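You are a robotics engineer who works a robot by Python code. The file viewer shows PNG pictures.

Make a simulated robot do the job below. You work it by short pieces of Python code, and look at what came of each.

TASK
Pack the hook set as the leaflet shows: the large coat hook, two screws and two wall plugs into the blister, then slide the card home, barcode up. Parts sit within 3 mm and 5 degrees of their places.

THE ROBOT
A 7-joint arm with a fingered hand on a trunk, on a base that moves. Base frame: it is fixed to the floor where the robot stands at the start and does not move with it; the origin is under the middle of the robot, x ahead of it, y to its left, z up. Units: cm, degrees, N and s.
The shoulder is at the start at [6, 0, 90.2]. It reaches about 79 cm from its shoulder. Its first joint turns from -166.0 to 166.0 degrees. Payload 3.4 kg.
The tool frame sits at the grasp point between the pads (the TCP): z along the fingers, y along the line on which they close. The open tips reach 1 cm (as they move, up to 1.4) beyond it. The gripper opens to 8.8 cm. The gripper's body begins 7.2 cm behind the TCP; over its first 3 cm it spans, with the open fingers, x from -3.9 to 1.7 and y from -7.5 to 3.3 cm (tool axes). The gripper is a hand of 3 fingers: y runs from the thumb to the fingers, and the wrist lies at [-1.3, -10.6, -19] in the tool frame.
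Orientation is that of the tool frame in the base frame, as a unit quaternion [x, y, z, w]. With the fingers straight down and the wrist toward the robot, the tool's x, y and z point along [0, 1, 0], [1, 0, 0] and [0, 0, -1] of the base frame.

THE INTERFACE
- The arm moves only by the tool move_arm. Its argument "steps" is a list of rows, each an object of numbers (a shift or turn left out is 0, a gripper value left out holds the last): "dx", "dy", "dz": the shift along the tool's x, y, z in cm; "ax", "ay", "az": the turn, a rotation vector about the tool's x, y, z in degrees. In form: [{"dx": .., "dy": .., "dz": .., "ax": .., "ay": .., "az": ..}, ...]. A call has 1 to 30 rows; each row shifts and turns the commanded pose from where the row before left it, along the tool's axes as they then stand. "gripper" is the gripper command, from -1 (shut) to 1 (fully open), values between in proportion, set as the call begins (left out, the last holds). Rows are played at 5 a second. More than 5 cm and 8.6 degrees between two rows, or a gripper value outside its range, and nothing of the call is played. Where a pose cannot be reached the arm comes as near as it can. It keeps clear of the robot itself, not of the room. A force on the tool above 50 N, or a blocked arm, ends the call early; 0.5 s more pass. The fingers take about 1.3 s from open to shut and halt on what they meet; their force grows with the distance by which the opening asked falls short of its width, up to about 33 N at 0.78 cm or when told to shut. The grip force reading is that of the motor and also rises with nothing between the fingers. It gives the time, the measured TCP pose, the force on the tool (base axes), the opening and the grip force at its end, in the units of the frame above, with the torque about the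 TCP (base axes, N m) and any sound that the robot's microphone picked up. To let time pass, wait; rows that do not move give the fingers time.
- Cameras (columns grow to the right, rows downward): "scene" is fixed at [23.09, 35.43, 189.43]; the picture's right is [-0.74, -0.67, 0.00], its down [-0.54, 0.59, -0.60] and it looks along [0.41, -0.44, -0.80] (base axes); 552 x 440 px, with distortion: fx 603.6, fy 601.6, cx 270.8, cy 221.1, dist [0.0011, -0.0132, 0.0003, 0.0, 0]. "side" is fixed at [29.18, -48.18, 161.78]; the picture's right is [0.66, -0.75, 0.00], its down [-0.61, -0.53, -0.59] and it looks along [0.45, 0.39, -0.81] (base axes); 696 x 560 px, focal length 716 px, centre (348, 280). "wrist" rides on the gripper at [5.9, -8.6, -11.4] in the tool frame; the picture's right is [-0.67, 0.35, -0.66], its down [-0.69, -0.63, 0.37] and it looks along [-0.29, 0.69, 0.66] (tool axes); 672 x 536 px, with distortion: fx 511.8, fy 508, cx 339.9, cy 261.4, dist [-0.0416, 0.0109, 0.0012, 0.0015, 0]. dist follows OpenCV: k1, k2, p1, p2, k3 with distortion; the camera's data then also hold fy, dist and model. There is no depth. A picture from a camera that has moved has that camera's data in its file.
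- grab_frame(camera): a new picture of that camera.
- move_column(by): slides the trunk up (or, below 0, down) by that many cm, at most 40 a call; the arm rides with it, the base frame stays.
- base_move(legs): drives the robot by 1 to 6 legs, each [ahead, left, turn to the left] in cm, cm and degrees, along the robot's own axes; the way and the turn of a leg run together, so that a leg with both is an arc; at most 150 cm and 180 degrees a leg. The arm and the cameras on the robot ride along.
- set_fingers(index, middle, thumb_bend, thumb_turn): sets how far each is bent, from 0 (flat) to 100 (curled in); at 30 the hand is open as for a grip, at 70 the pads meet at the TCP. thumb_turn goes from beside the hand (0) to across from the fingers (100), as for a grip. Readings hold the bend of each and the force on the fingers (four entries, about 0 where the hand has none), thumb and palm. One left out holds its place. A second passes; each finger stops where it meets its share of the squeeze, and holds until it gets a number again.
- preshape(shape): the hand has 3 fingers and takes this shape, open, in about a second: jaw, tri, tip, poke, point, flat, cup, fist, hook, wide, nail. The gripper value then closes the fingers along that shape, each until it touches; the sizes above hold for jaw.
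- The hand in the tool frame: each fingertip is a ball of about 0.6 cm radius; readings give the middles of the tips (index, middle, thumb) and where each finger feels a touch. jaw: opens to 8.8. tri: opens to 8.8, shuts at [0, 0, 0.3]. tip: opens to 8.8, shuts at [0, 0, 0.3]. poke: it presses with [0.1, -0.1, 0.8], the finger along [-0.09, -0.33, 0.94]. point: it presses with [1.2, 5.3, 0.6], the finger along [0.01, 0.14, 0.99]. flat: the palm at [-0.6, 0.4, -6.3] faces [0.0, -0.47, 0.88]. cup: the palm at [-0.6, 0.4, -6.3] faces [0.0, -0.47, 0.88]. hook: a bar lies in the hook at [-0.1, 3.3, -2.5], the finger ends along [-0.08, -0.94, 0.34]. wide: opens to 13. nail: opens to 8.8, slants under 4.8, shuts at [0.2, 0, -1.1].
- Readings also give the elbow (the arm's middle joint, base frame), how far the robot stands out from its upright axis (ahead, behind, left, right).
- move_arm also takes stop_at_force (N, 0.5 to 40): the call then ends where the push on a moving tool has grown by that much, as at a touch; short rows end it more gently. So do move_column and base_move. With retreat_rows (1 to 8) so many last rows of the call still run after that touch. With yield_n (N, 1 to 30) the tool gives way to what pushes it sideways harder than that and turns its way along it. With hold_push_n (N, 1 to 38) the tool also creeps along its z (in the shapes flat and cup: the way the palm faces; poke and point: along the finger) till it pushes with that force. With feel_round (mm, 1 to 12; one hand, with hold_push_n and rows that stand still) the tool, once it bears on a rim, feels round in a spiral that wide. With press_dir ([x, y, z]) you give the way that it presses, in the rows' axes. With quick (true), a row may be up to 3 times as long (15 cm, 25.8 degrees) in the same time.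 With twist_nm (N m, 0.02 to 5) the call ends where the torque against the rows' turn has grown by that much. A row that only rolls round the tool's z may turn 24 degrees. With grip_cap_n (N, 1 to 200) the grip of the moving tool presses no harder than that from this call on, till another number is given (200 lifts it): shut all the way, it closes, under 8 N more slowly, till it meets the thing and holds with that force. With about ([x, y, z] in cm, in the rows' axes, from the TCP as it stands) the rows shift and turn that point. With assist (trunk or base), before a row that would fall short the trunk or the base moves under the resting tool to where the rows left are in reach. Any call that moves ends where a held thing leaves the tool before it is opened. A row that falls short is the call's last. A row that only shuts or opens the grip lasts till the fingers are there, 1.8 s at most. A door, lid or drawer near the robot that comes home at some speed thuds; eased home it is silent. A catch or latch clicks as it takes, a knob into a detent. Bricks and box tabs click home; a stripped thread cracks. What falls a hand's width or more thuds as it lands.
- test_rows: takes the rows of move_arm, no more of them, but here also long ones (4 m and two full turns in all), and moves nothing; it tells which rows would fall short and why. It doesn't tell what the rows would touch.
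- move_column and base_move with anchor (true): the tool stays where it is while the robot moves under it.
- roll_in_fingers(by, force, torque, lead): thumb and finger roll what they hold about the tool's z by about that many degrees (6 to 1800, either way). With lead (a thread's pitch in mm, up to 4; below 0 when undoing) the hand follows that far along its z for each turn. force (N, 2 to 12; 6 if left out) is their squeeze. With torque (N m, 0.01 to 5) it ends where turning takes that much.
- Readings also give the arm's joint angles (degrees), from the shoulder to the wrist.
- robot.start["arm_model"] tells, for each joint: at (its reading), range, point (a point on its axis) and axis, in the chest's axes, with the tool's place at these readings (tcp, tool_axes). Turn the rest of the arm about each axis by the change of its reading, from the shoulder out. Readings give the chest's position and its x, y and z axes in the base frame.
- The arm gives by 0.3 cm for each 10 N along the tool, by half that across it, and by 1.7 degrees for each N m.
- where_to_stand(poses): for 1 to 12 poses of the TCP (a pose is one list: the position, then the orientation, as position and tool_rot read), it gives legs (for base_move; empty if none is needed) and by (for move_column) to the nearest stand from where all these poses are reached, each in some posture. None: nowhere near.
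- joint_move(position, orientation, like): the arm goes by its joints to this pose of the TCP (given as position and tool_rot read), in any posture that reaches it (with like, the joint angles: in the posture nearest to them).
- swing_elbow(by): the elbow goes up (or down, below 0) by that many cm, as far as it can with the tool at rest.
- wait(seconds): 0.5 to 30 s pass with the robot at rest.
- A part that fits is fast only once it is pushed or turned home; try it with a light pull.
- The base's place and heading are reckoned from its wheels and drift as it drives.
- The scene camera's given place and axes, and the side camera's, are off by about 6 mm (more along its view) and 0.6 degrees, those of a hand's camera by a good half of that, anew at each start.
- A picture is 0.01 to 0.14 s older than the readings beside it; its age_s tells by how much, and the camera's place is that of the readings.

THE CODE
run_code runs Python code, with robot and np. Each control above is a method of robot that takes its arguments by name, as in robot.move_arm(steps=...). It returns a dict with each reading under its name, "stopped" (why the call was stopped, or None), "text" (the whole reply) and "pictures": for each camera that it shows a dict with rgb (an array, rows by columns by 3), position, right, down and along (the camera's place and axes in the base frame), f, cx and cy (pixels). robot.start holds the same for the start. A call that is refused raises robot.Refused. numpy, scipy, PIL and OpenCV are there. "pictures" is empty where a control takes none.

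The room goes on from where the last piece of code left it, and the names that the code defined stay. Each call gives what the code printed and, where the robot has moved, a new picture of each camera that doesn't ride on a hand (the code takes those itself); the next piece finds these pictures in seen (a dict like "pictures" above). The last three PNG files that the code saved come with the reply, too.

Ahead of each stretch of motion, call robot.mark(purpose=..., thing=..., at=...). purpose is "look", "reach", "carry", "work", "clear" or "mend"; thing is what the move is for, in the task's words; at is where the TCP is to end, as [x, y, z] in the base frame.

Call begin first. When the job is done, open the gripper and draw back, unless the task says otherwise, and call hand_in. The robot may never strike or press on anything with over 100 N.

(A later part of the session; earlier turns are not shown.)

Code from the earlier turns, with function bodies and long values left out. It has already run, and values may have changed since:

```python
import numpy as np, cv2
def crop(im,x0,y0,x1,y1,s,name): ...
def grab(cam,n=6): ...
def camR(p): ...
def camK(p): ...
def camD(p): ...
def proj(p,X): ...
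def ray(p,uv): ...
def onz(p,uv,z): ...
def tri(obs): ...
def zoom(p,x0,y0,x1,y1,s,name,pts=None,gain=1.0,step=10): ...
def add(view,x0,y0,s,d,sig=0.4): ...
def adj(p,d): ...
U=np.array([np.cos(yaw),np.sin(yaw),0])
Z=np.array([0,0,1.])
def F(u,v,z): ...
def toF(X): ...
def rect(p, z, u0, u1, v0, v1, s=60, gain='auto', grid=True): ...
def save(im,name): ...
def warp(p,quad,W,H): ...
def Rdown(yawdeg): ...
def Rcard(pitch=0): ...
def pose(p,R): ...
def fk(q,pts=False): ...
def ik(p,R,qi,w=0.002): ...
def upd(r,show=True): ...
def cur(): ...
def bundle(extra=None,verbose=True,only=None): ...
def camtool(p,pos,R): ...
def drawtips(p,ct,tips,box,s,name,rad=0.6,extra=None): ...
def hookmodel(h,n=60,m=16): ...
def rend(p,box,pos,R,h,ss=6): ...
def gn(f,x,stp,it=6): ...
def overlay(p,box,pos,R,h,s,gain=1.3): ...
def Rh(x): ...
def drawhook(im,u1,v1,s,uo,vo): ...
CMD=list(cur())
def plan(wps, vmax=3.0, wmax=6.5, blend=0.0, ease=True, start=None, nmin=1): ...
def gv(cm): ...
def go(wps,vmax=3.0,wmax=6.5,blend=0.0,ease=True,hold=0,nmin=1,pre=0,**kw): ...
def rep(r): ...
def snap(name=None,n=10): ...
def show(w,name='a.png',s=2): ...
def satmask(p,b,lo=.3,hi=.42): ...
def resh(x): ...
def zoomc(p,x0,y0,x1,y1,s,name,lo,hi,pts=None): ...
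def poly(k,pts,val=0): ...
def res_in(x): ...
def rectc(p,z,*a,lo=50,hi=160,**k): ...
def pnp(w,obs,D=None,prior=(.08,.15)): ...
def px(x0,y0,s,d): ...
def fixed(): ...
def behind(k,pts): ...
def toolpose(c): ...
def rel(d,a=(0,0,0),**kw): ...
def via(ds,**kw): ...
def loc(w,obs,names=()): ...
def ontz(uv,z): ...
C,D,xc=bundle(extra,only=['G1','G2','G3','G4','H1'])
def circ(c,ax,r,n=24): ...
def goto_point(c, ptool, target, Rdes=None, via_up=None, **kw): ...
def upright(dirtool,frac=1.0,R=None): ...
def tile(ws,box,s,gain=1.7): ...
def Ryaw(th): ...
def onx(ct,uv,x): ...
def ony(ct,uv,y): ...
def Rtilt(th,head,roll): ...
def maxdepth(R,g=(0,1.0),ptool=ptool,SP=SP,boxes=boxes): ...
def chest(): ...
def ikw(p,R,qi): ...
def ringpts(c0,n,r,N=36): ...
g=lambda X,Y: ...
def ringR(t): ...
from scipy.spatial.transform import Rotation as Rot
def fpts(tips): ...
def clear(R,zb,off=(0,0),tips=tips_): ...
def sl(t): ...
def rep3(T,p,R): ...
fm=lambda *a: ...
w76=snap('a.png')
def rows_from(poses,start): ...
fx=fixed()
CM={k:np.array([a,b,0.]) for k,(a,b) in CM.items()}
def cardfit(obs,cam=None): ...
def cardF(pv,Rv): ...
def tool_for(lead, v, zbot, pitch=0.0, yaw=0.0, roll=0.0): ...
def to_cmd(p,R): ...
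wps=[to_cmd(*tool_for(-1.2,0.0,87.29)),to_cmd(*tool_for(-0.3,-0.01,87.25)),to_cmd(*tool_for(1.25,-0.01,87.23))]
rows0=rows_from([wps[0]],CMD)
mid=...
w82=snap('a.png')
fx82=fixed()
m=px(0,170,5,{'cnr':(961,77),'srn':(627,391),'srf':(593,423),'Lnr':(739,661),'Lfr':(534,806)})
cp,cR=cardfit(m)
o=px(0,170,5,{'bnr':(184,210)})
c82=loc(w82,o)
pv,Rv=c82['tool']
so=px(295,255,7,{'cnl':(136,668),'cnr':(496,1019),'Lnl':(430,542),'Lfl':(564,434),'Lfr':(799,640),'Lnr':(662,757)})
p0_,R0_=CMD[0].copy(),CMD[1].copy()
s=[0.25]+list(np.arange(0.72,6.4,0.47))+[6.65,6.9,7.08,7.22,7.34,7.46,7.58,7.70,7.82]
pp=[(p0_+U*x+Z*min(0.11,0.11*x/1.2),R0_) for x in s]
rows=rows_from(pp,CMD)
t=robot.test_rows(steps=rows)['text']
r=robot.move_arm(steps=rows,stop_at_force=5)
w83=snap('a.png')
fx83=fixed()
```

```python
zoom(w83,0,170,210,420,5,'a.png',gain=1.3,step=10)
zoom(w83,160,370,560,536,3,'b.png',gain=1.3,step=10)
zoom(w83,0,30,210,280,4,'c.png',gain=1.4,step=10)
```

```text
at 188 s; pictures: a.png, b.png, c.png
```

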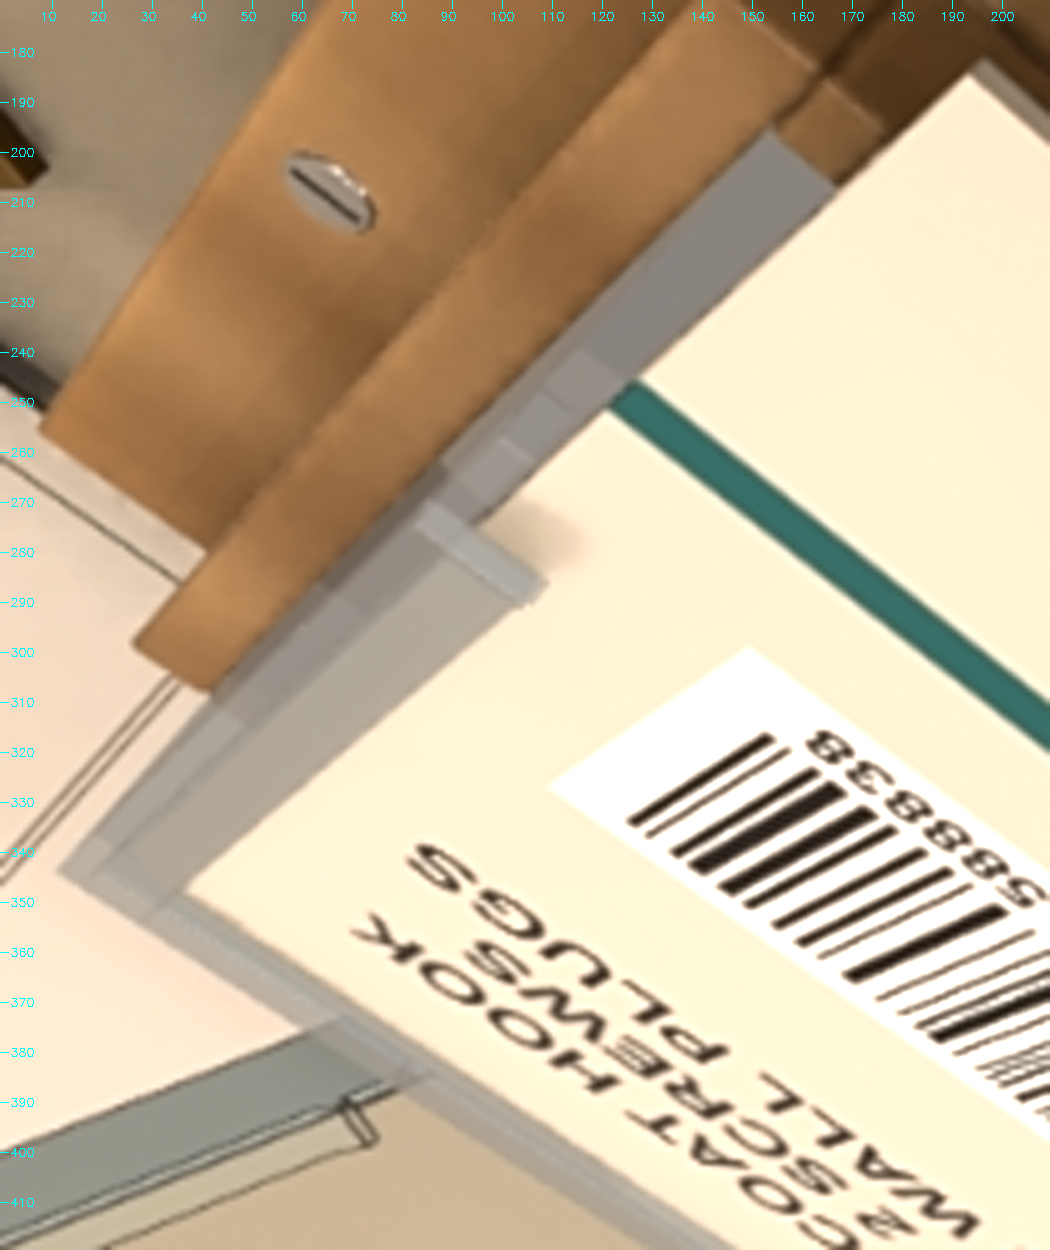

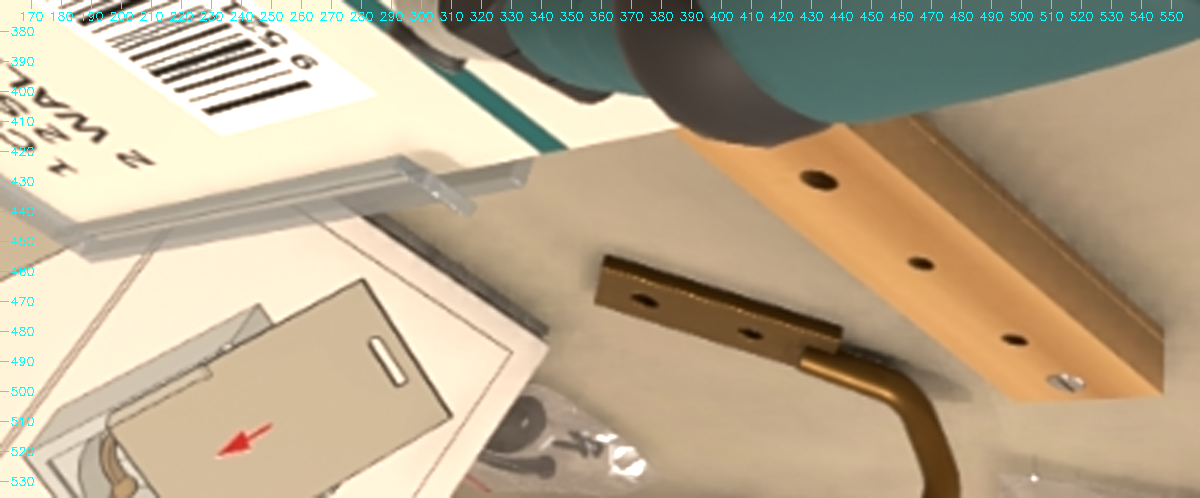

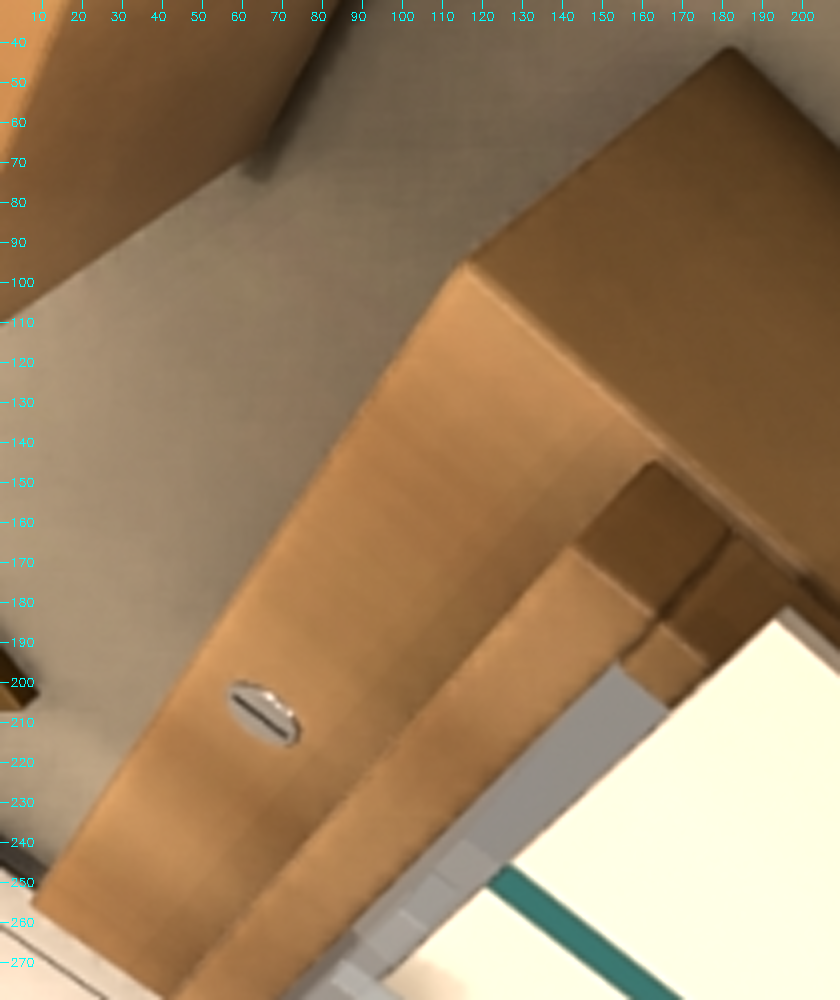

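```python
m=px(0,170,5,{'cnr':(969,73),'srn':(638,379),'srf':(605,409),'Lnr':(749,646),'Lfr':(548,785)})
m.update(px(160,370,3,{'sln':(567,149),'slf':(541,156),'Lnl':(377,94),'Lfl':(223,136)}))
cp,cR=cardfit(m)
o=px(0,30,4,{'bnr':(466,262),'bnr0':(731,46)})
o.update(px(160,370,3,{'h1':(819,180),'q2':(921,263),'q1':(1014,339),'hA':(1065,382),'hfl':(1016,402),'hnl':(1164,393)}))
c83=loc(w83,o)
pv,Rv=c83['tool']; print(toF(pv),Rot.from_matrix(CMD[1].T@Rv).as_rotvec(degrees=True))
cardF(pv,Rv)
so=px(335,235,7,{'cnl':(181,544),'cnr':(541,871),'Lnl':(461,431),'Lfl':(588,333),'Lfr':(819,526),'Lnr':(689,632)})
for k,uv in so.items(): print(k,(proj(C['side'],pv+Rv@(cp+cR@CM[k]))[0]-np.array(uv)).round(1), toF(onz(C['side'],uv,87.37)).round(2))
for k,uv in px(335,235,7,{'Bfl':(759,84),'Bfr':(1140,380),'in_l':(764,132),'in_r':(1079,383),'lipR':(745,655),'lipL':(428,381)}).items(): print(k,toF(onz(C['side'],uv,87.55)).round(2))
for k,uv in px(0,170,5,{'Bfr':(57,871),'in_r':(184,889),'e':(150,915)}).items(): print(k,toF(onz(c83,uv,87.55)).round(2),toF(onz(c83,uv,87.37)).round(2))
print(toF(D['Bfl']),toF(D['Bfr']))
zoomc(fx83['side'],425,238,505,305,14,'a.png',60,230)
zoomc(fx['side'],425,238,505,305,14,'b.png',60,230)
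```

```text
card origin in tool [ 1.37 -0.32 -1.92] roll,pitch(nose down+),yaw [-4.33  0.62 -1.8 ] res [-0.1  0.1  0.3 -0.3 -0.   0.2 -0.3 -0.1  0.  -0.   0.8 -0.  -0.6 -0.4
 -0.   0.5 -0.1 -0. ]
pnp [ 0.02  0.11 -0.05  0.05 -0.15  0.02] [-0.4 -0.1  0.3  0.2  0.2 -0.   0.1 -0.   0.3  0.   0.2  0.  -0.4 -0.6
 -0.3  0.3]
vision tool [-4.21  1.45 87.3 ] [  -7.39 -125.7  -125.23] read [-4.3   1.3  87.25]
[-4.21453433  1.45346186 87.30267887] [-0.05044906 -0.01435239  0.44773261]
cnl [-6.09  4.51 87.55]
cnr [-6.11 -4.49 87.43]
c1 [ 8.59  4.48 87.44]
c2 [ 9.06  4.03 87.43]
c3 [ 9.04 -4.07 87.33]
c4 [ 8.57 -4.52 87.33]
roll,pitch,yaw in F [ 0.75  0.42 -0.12]
cnl [ 0.  -0.4] [-6.05  4.55 87.37]
cnr [ 0.2 -0.5] [-6.15 -4.5  87.37]
Lnl [-0.1 -0.4] [-0.65  2.89 87.37]
Lfl [ 0.1 -0.8] [ 2.61  2.85 87.37]
Lfr [ 0.4 -0.6] [ 2.55 -2.93 87.37]
Lnr [ 0.6 -0.6] [-0.78 -2.89 87.37]
Bfl [ 9.11  4.64 87.55]
Bfr [ 9.08 -4.8  87.55]
in_l [ 8.32  3.78 87.55]
in_r [ 8.22 -4.09 87.55]
lipR [-0.51 -3.96 87.55]
lipL [-0.4   4.   87.55]
Bfr [ 9.31 -4.86 87.55] [ 9.88 -4.85 87.37]
in_r [ 7.98 -4.05 87.55] [ 8.52 -4.02 87.37]
e [ 8.98 -4.07 87.55] [ 9.54 -4.04 87.37]
[ 9.05631625  4.70995132 87.5142931 ] [ 8.94875856 -4.79764873 87.63752118]
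at 188 s; pictures: a.png, b.png
```

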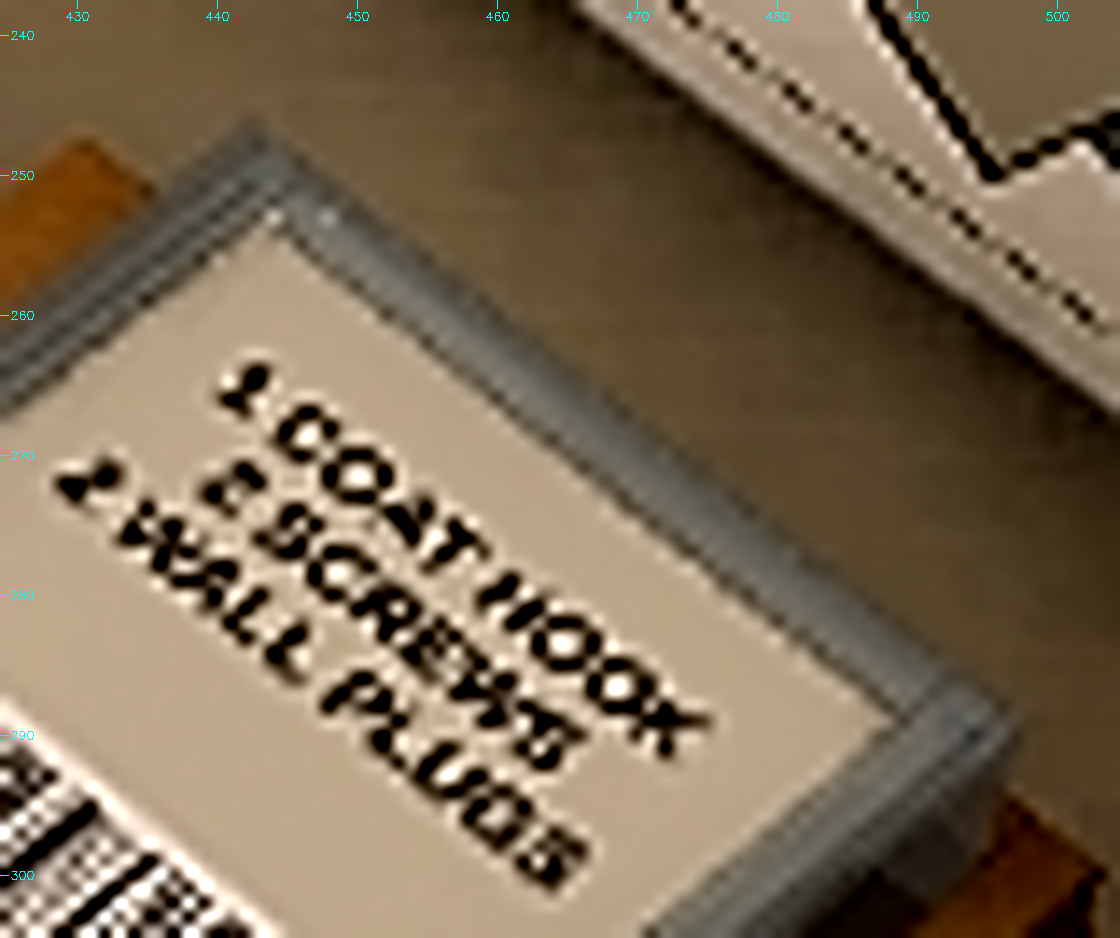

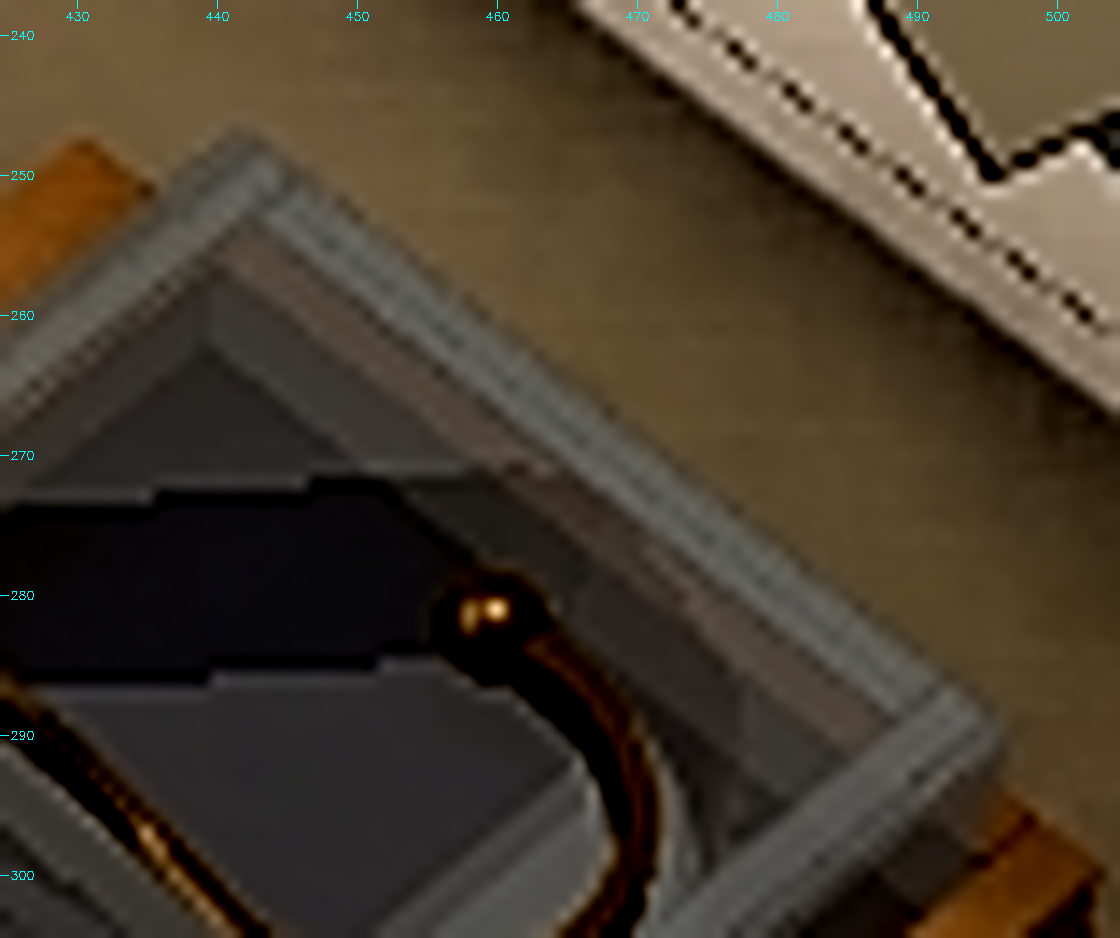

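```python
p0_,R0_=CMD[0].copy(),CMD[1].copy()
pp=[(p0_+U*x-Z*z,R0_) for x,z in ((0.08,0.04),(0.16,0.08),(0.24,0.08),(0.24,0.08),(0.24,0.08))]
r=robot.move_arm(steps=rows_from(pp,CMD),stop_at_force=4.5)
upd(r)
if r['stopped'] is None: CMD[0],CMD[1]=pp[-1][0].copy(),pp[-1][1].copy()
print(toF(np.array(r['position'])),toF(CMD[0]))
w84=snap('a.png')
zoom(w84,0,170,210,420,5,'a.png',gain=1.3,step=10)
fx84=fixed()
zoom(fx84['side'],335,235,515,390,7,'c.png',gain=1.3,step=10)
```

```text
{'stopped': None, 'clock': 188.7, 'position': [68.24, -19.36, 87.05], 'tool_rot': [-0.456, 0.538, -0.5, 0.503], 'wrist_force': [-5.8, 0.7, 0.5], 'mean force': [-5.63, 0.38, 0.77], 'torque': [-0.03, -0.01, 0.0], 'finger_gap': 0.02, 'grasp_force': 14.0, 'shape': 'tri', 'bend': [68.0, 71.0, 70.0, 100.0], 'finger forces': [6.4, 8.7, 0.1, 0.0, 15.5, 0.1], 'fingertips': [[0.72, 0.29, 0.42], [-0.82, 0.31, 0.4], [-0.02, -0.41, 0.29]], 'touch': [[0.69, -0.17, 0.38], [-0.81, 0.0, 0.35], [0.05, -0.23, 0.24]], 'joint angles': [33.8, 12.9, 4.3, 116.8, 87.8, 22.3, 79.5], 'elbow': [26.2, -4.68, 114.7], "joints allow a turn about the tool's z of": [260.0, -10.0], 'robot x, y, heading': [12.88, 0.16, -0.2], 'chest position': [12.74, 0.08, 90.15]}
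[-4.11418469  1.3296744  87.05      ] [-3.82947469  1.32498782 87.12700466]
at 189 s; pictures: scene, side, a.png, c.png
```

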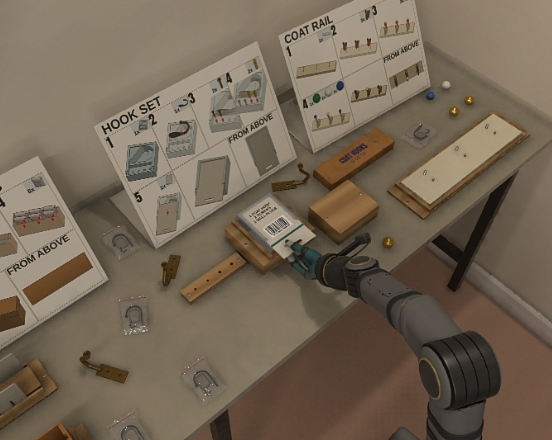

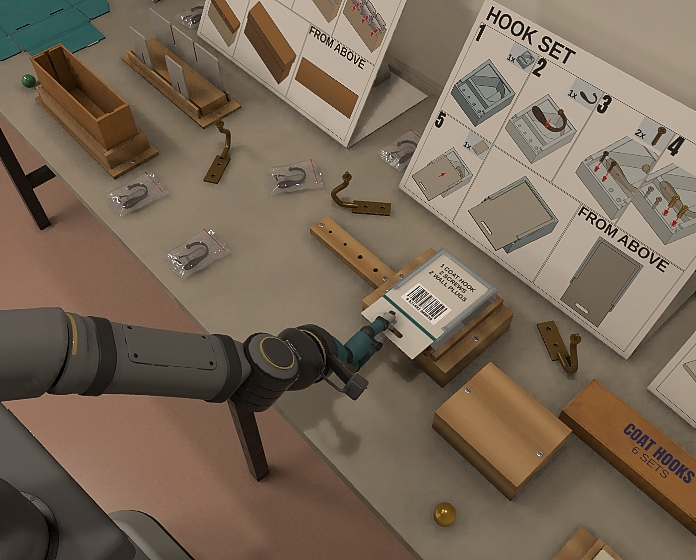

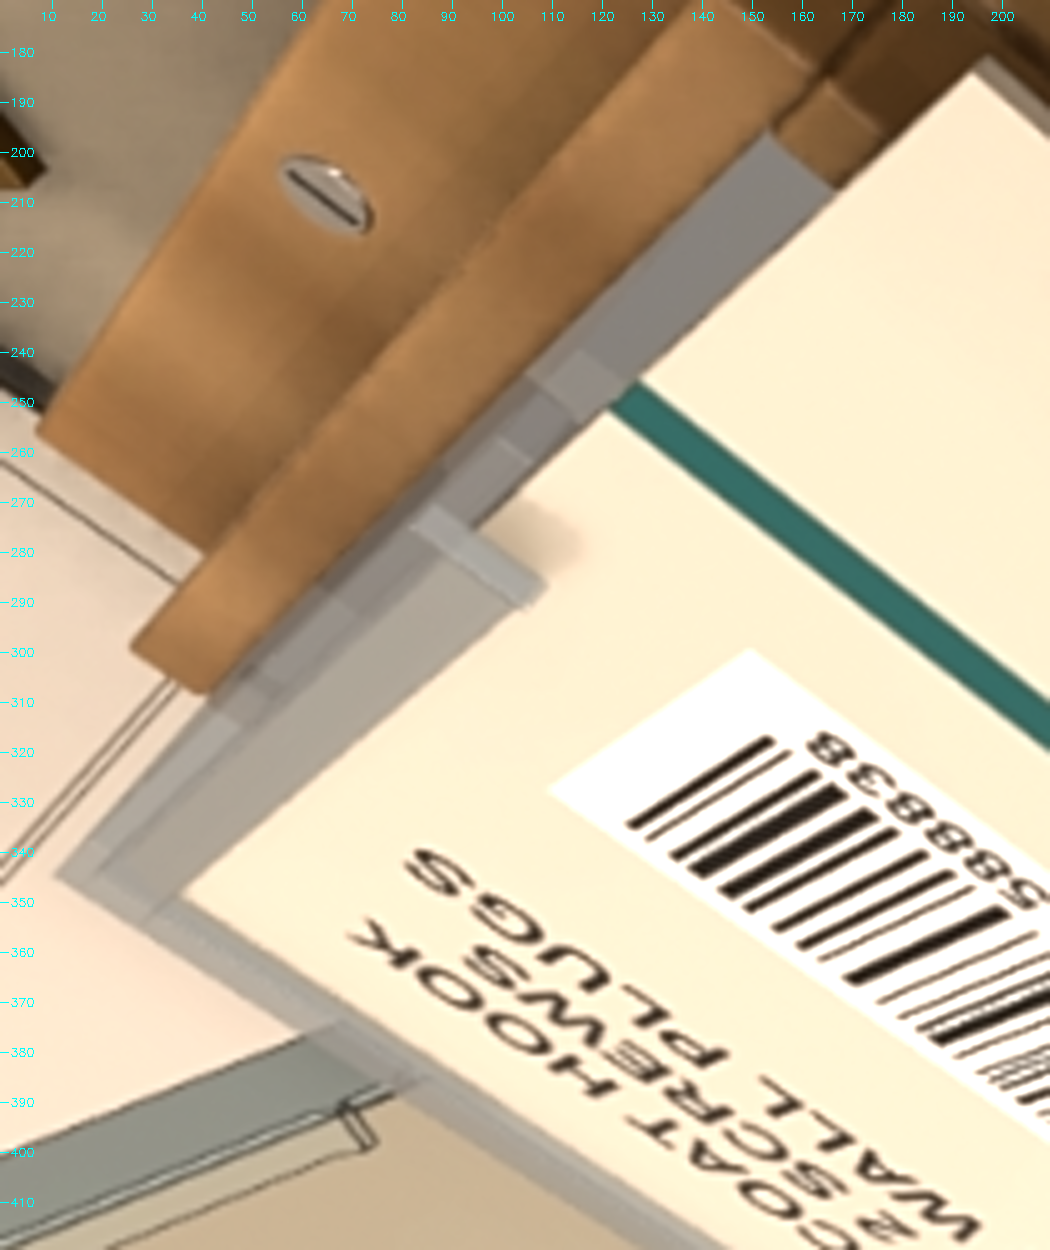

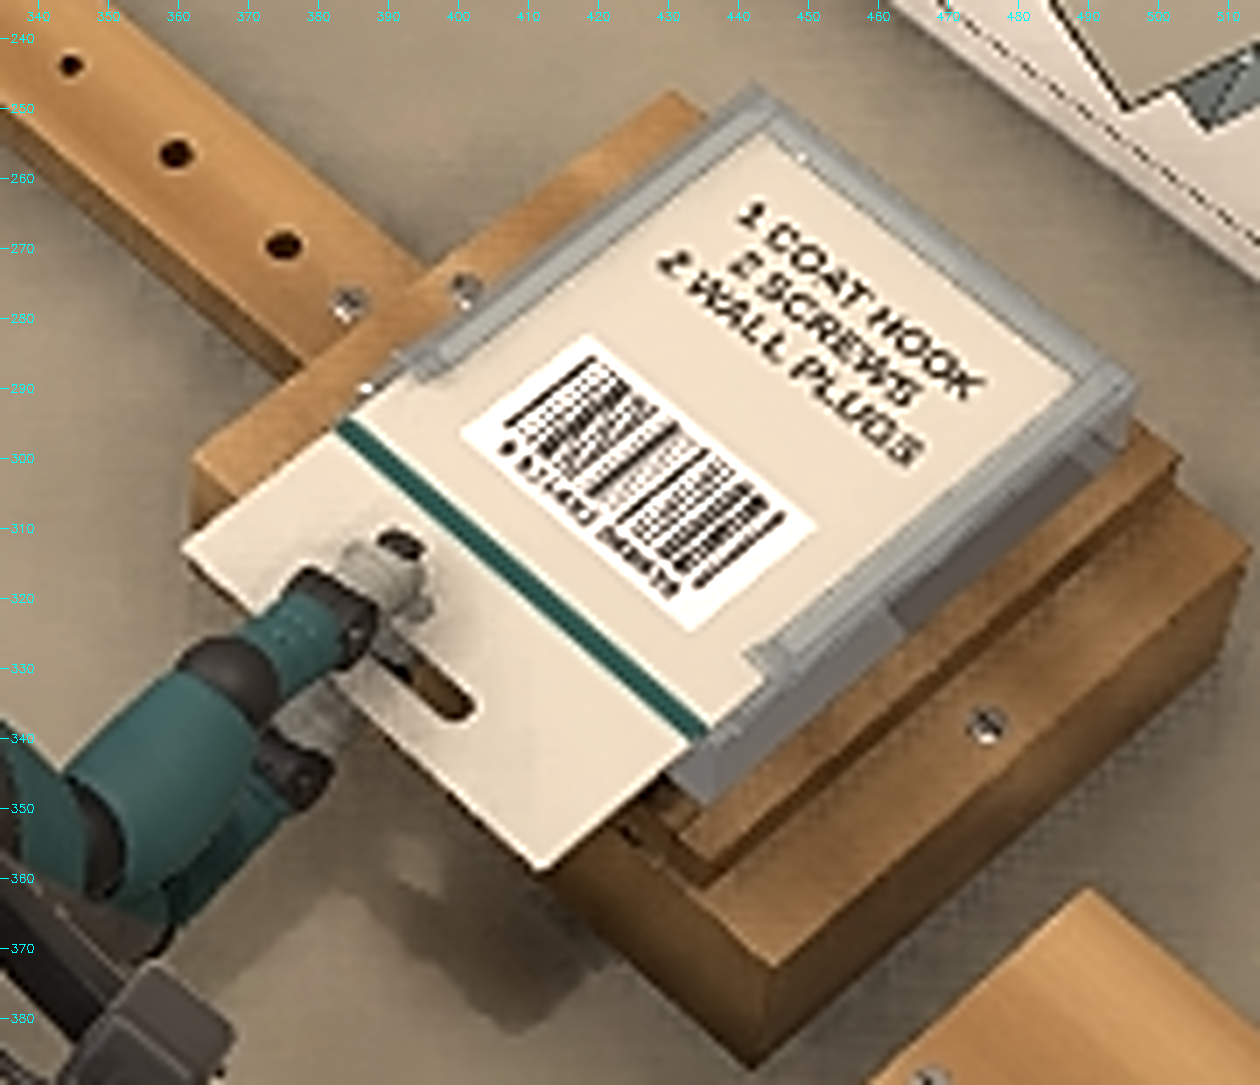

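```python
p0_,R0_=CMD[0].copy(),CMD[1].copy()
pend=p0_-U*9.5+Z*7
robot.mark(purpose="clear",thing="card",at=[float(x) for x in pend])
r=upd(robot.move_arm(steps=[{}]*3,gripper=float(gv(1.4))))
ff=r['finger forces']; print(ff,r['fingertips'])
if max(ff)<0.6 and r['finger_gap']>1.0:
    r=go([(p0_-U*3.8+Z*0.1,R0_)],1.0,3.0)
    if r['stopped'] is None:
        r=go([(p0_-U*6.5+Z*2.5,R0_),(pend,R0_)],1.6,3.0,blend=1.5,gripper=1.0)
w85=snap('a.png'); show(w85,'a.png',2)
fx85=fixed()
zoom(fx85['side'],335,235,515,390,7,'c.png',gain=1.3,step=10)
```

```text
{'stopped': None, 'clock': 191.2, 'position': [68.24, -19.4, 87.04], 'tool_rot': [-0.456, 0.538, -0.499, 0.503], 'wrist_force': [0.1, 0.2, -0.1], 'mean force': [-0.74, 0.25, 0.11], 'torque': [0.03, 0.06, 0.0], 'finger_gap': 1.48, 'grasp_force': 0.0, 'shape': 'tri', 'bend': [62.0, 64.0, 63.0, 100.0], 'finger forces': [0.0, 0.0, 0.0, 0.0, 0.0, 0.0], 'fingertips': [[0.74, 1.41, 0.37], [-0.82, 1.26, 0.29], [-0.01, -1.43, 0.18]], 'joint angles': [33.9, 12.8, 4.2, 116.9, 87.8, 22.5, 79.4], 'elbow': [26.2, -4.68, 114.7], "joints allow a turn about the tool's z of": [260.0, -10.0], 'robot x, y, heading': [12.88, 0.16, -0.2], 'chest position': [12.8, 0.11, 90.19]}
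[0.0, 0.0, 0.0, 0.0, 0.0, 0.0] [[0.74, 1.41, 0.37], [-0.82, 1.26, 0.29], [-0.01, -1.43, 0.18]]
stopped None t 192.7 pos [ 64.76 -18.85  87.16] F [-7.63  1.48 87.16] err [ 0.02  0.15 -0.07] [ 0.31 -0.07 -0.11]
{'wrist_force': [0.3, 0.4, 0.2], 'torque': [-0.03, 0.01, 0.01], 'finger_gap': 1.48, 'grasp_force': 0.0, 'shape': 'tri', 'bend': [62.0, 64.0, 63.0, 100.0], 'finger forces': [0.0, 0.0, 0.0, 0.0, 0.0, 0.1], 'fingertips': [[0.74, 1.41, 0.37], [-0.82, 1.26, 0.29], [-0.01, -1.43, 0.18]], 'joint angles': [35.4, 6.6, 3.2, 124.8, 90.6, 24.6, 75.1], 'elbow': [24.33, -3.31, 115.53], "joints allow a turn about the tool's z of": [260.0, -10.0], 'chest position': [12.79, 0.12, 90.19]}
stopped None t 194.7 pos [ 58.98 -18.06  94.16] F [-13.46   1.67  94.16] err [-0.09  0.36  0.03] [ 0.32  0.05 -0.22]
{'wrist_force': [-0.4, 0.3, 1.1], 'torque': [0.01, -0.02, 0.03], 'finger_gap': 8.56, 'grasp_force': 0.1, 'shape': 'tri', 'bend': [30.0, 30.0, 22.0, 97.0], 'finger forces': [0.0, 0.0, 0.1, 0.0, 0.0, 0.0], 'fingertips': [[0.72, 4.87, 0.29], [-0.67, 4.93, 0.38], [0.01, -5.08, 0.13]], 'joint angles': [38.6, -12.0, 1.0, 130.3, 65.8, 32.2, 100.1], 'elbow': [16.84, 1.28, 116.45], "joints allow a turn about the tool's z of": [240.0, -80.0], 'chest position': [12.78, 0.12, 90.19]}
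at 195 s; pictures: scene, side, a.png, c.png
```

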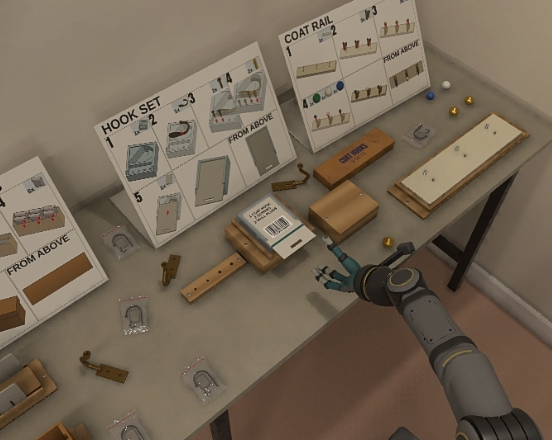

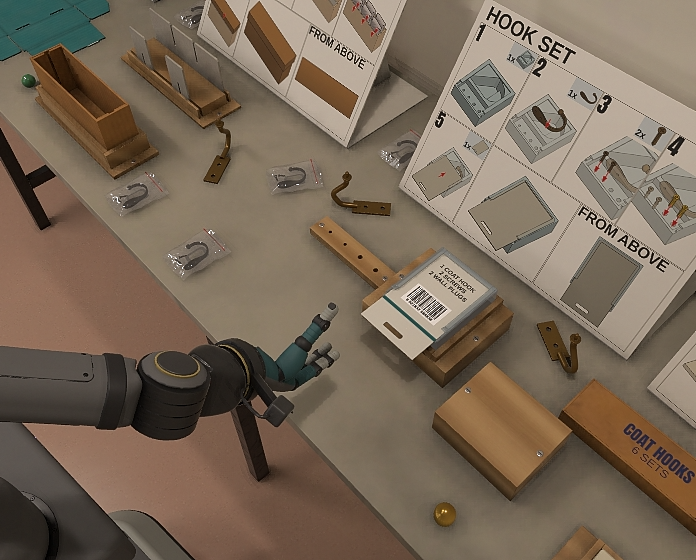

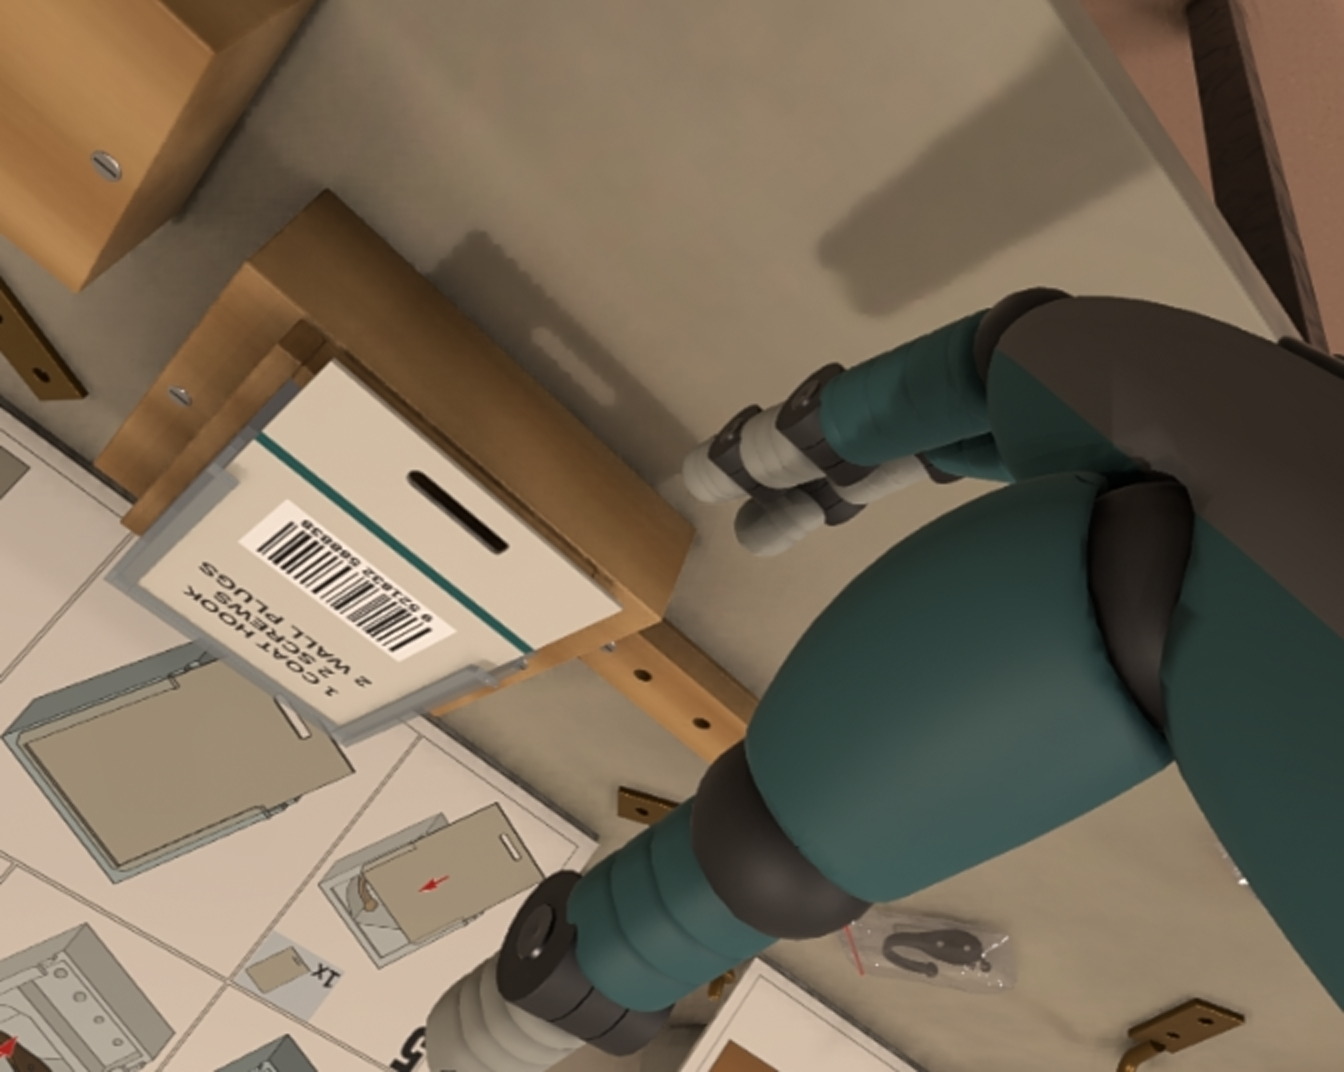

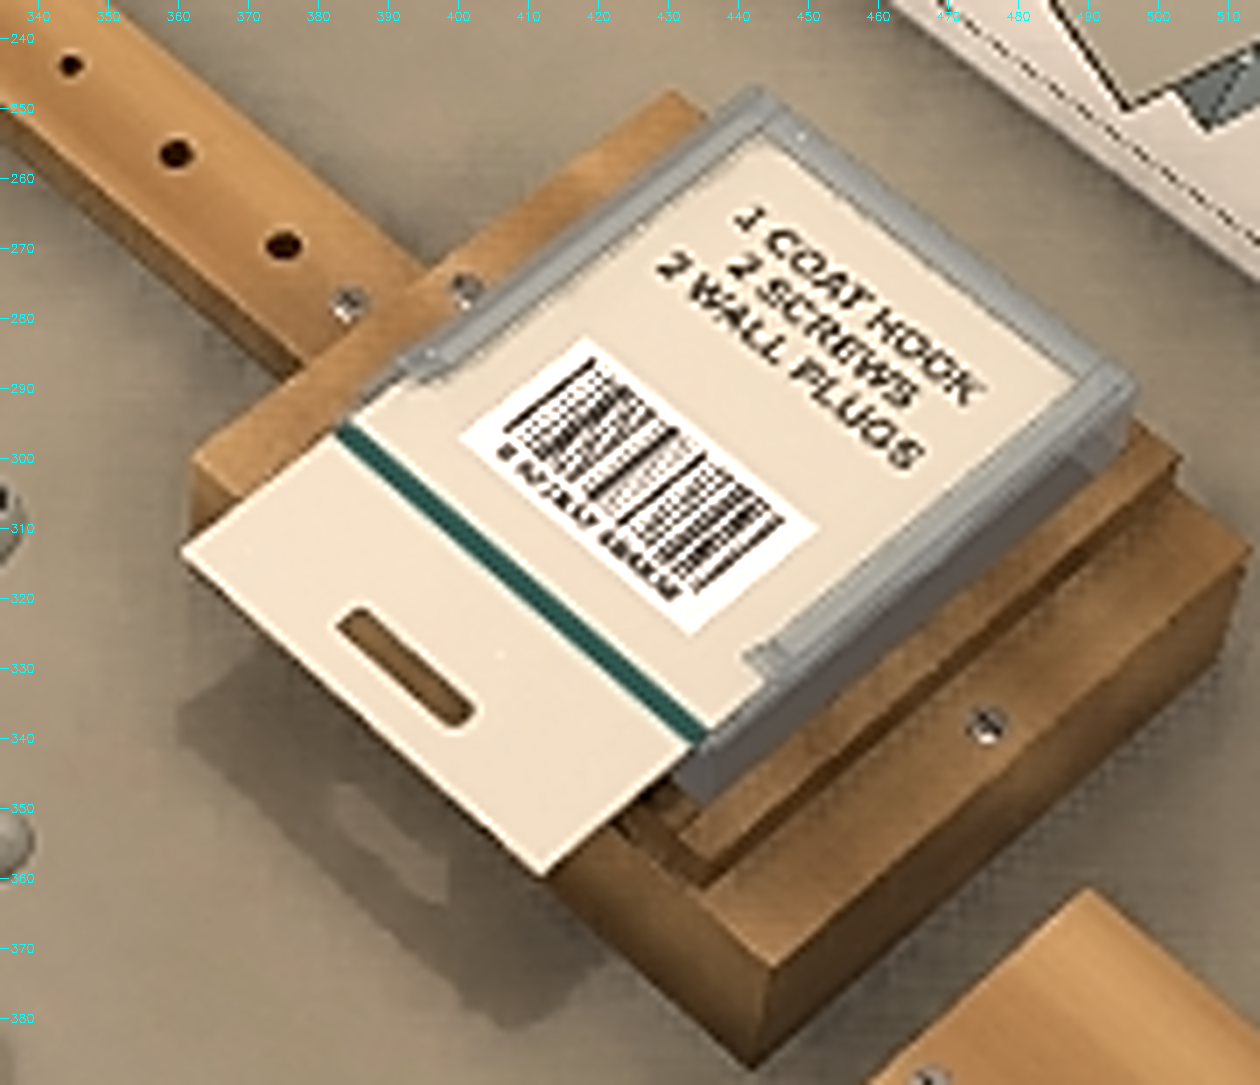

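```python
so=px(335,235,7,{'cnl':(179,552),'cnr':(541,878),'Lnl':(459,437),'Lfl':(587,337),'Lfr':(820,529),'Lnr':(689,636)})
for k,uv in so.items(): print(k,toF(onz(C['side'],uv,87.37)).round(2))
for k,uv in px(335,235,7,{'Bfl':(759,85),'Bfr':(1139,381)}).items(): print(k,toF(onz(C['side'],uv,87.55)).round(2))
from PIL import Image
a=np.asarray(robot.start['pictures']['side']['rgb']).astype(np.uint8); b=np.asarray(fx85['side']['rgb']).astype(np.uint8)
Image.fromarray(np.hstack([a,b])).save('a.png')
a=np.asarray(robot.start['pictures']['scene']['rgb']).astype(np.uint8); b=np.asarray(fx85['scene']['rgb']).astype(np.uint8)
Image.fromarray(np.hstack([a,b])).save('b.png')
zoom(w85,40,160,340,390,4,'c.png',gain=1.3,step=20)
```

```text
cnl [-6.2   4.45 87.37]
cnr [-6.24 -4.6  87.37]
Lnl [-0.78  2.82 87.37]
Lfl [ 2.53  2.8  87.37]
Lfr [ 2.52 -2.98 87.37]
Lnr [-0.84 -2.95 87.37]
Bfl [ 9.09  4.62 87.55]
Bfr [ 9.05 -4.8  87.55]
at 195 s; pictures: a.png, b.png, c.png
```

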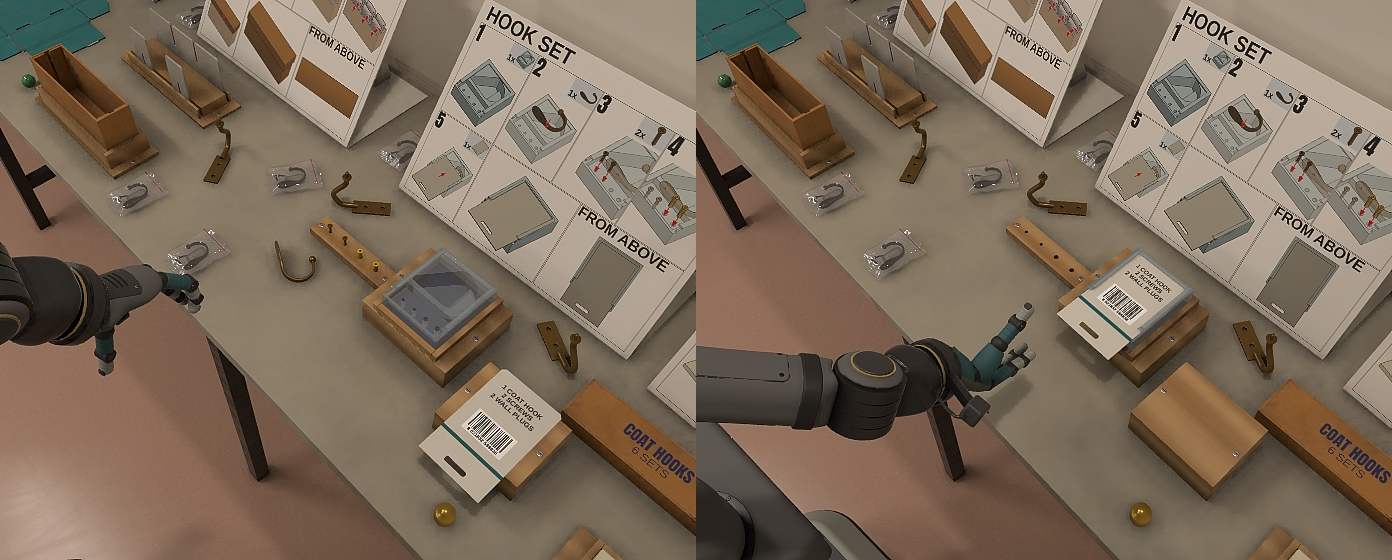

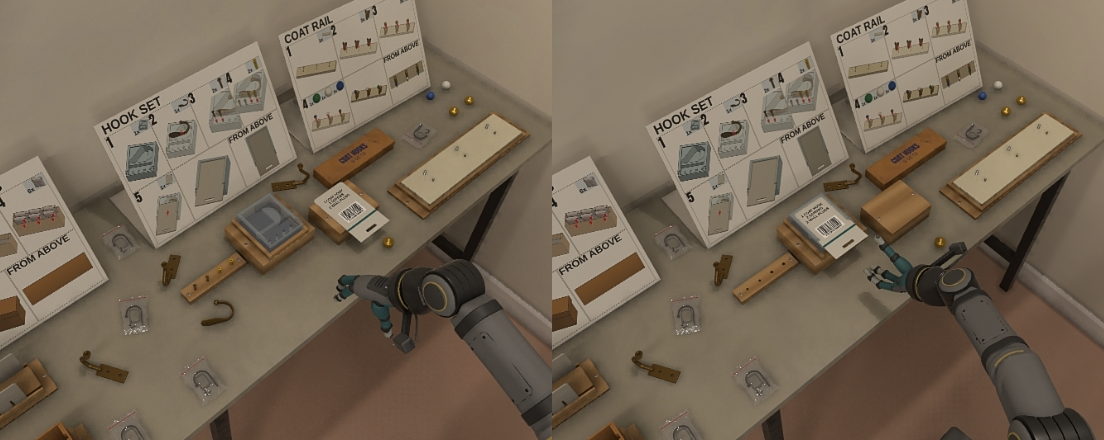

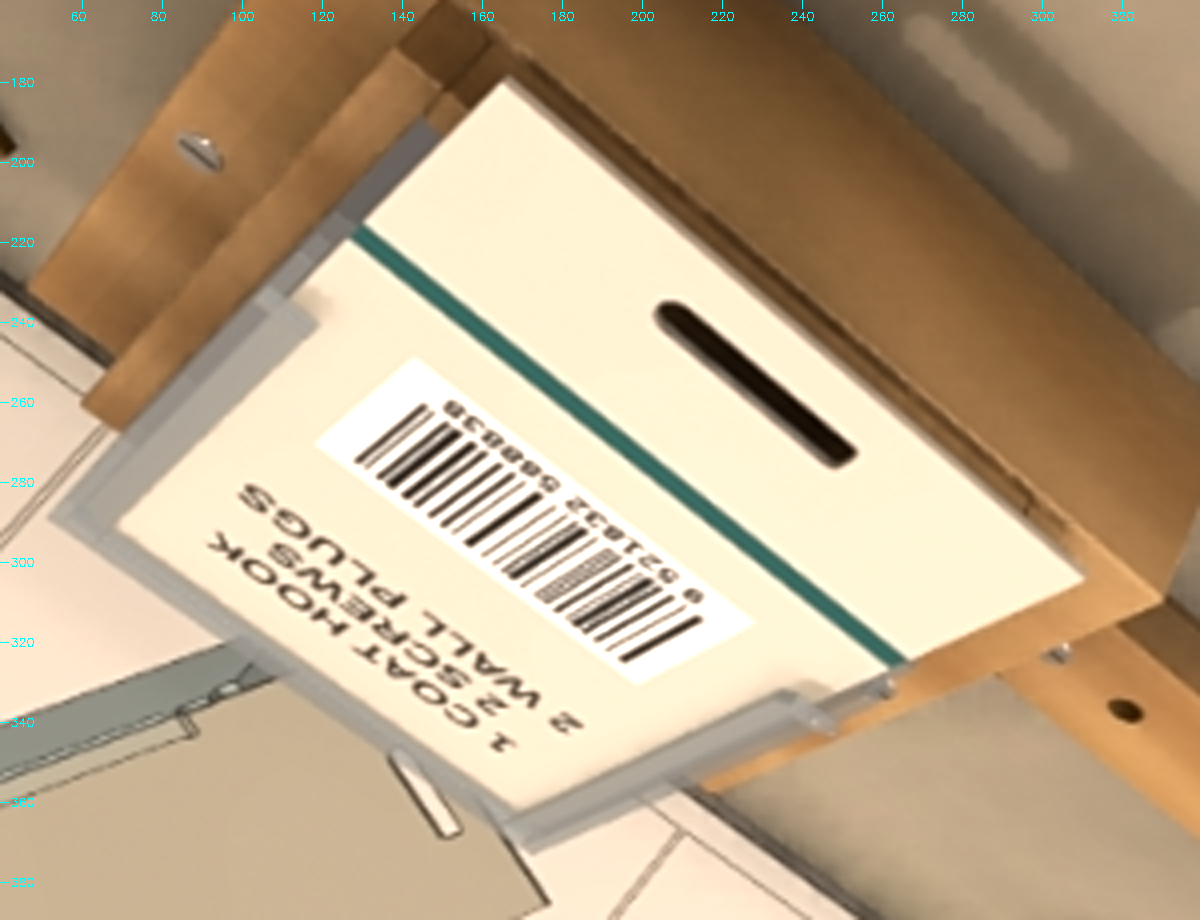

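Request:
hand_in()

```text
Handed in.
```

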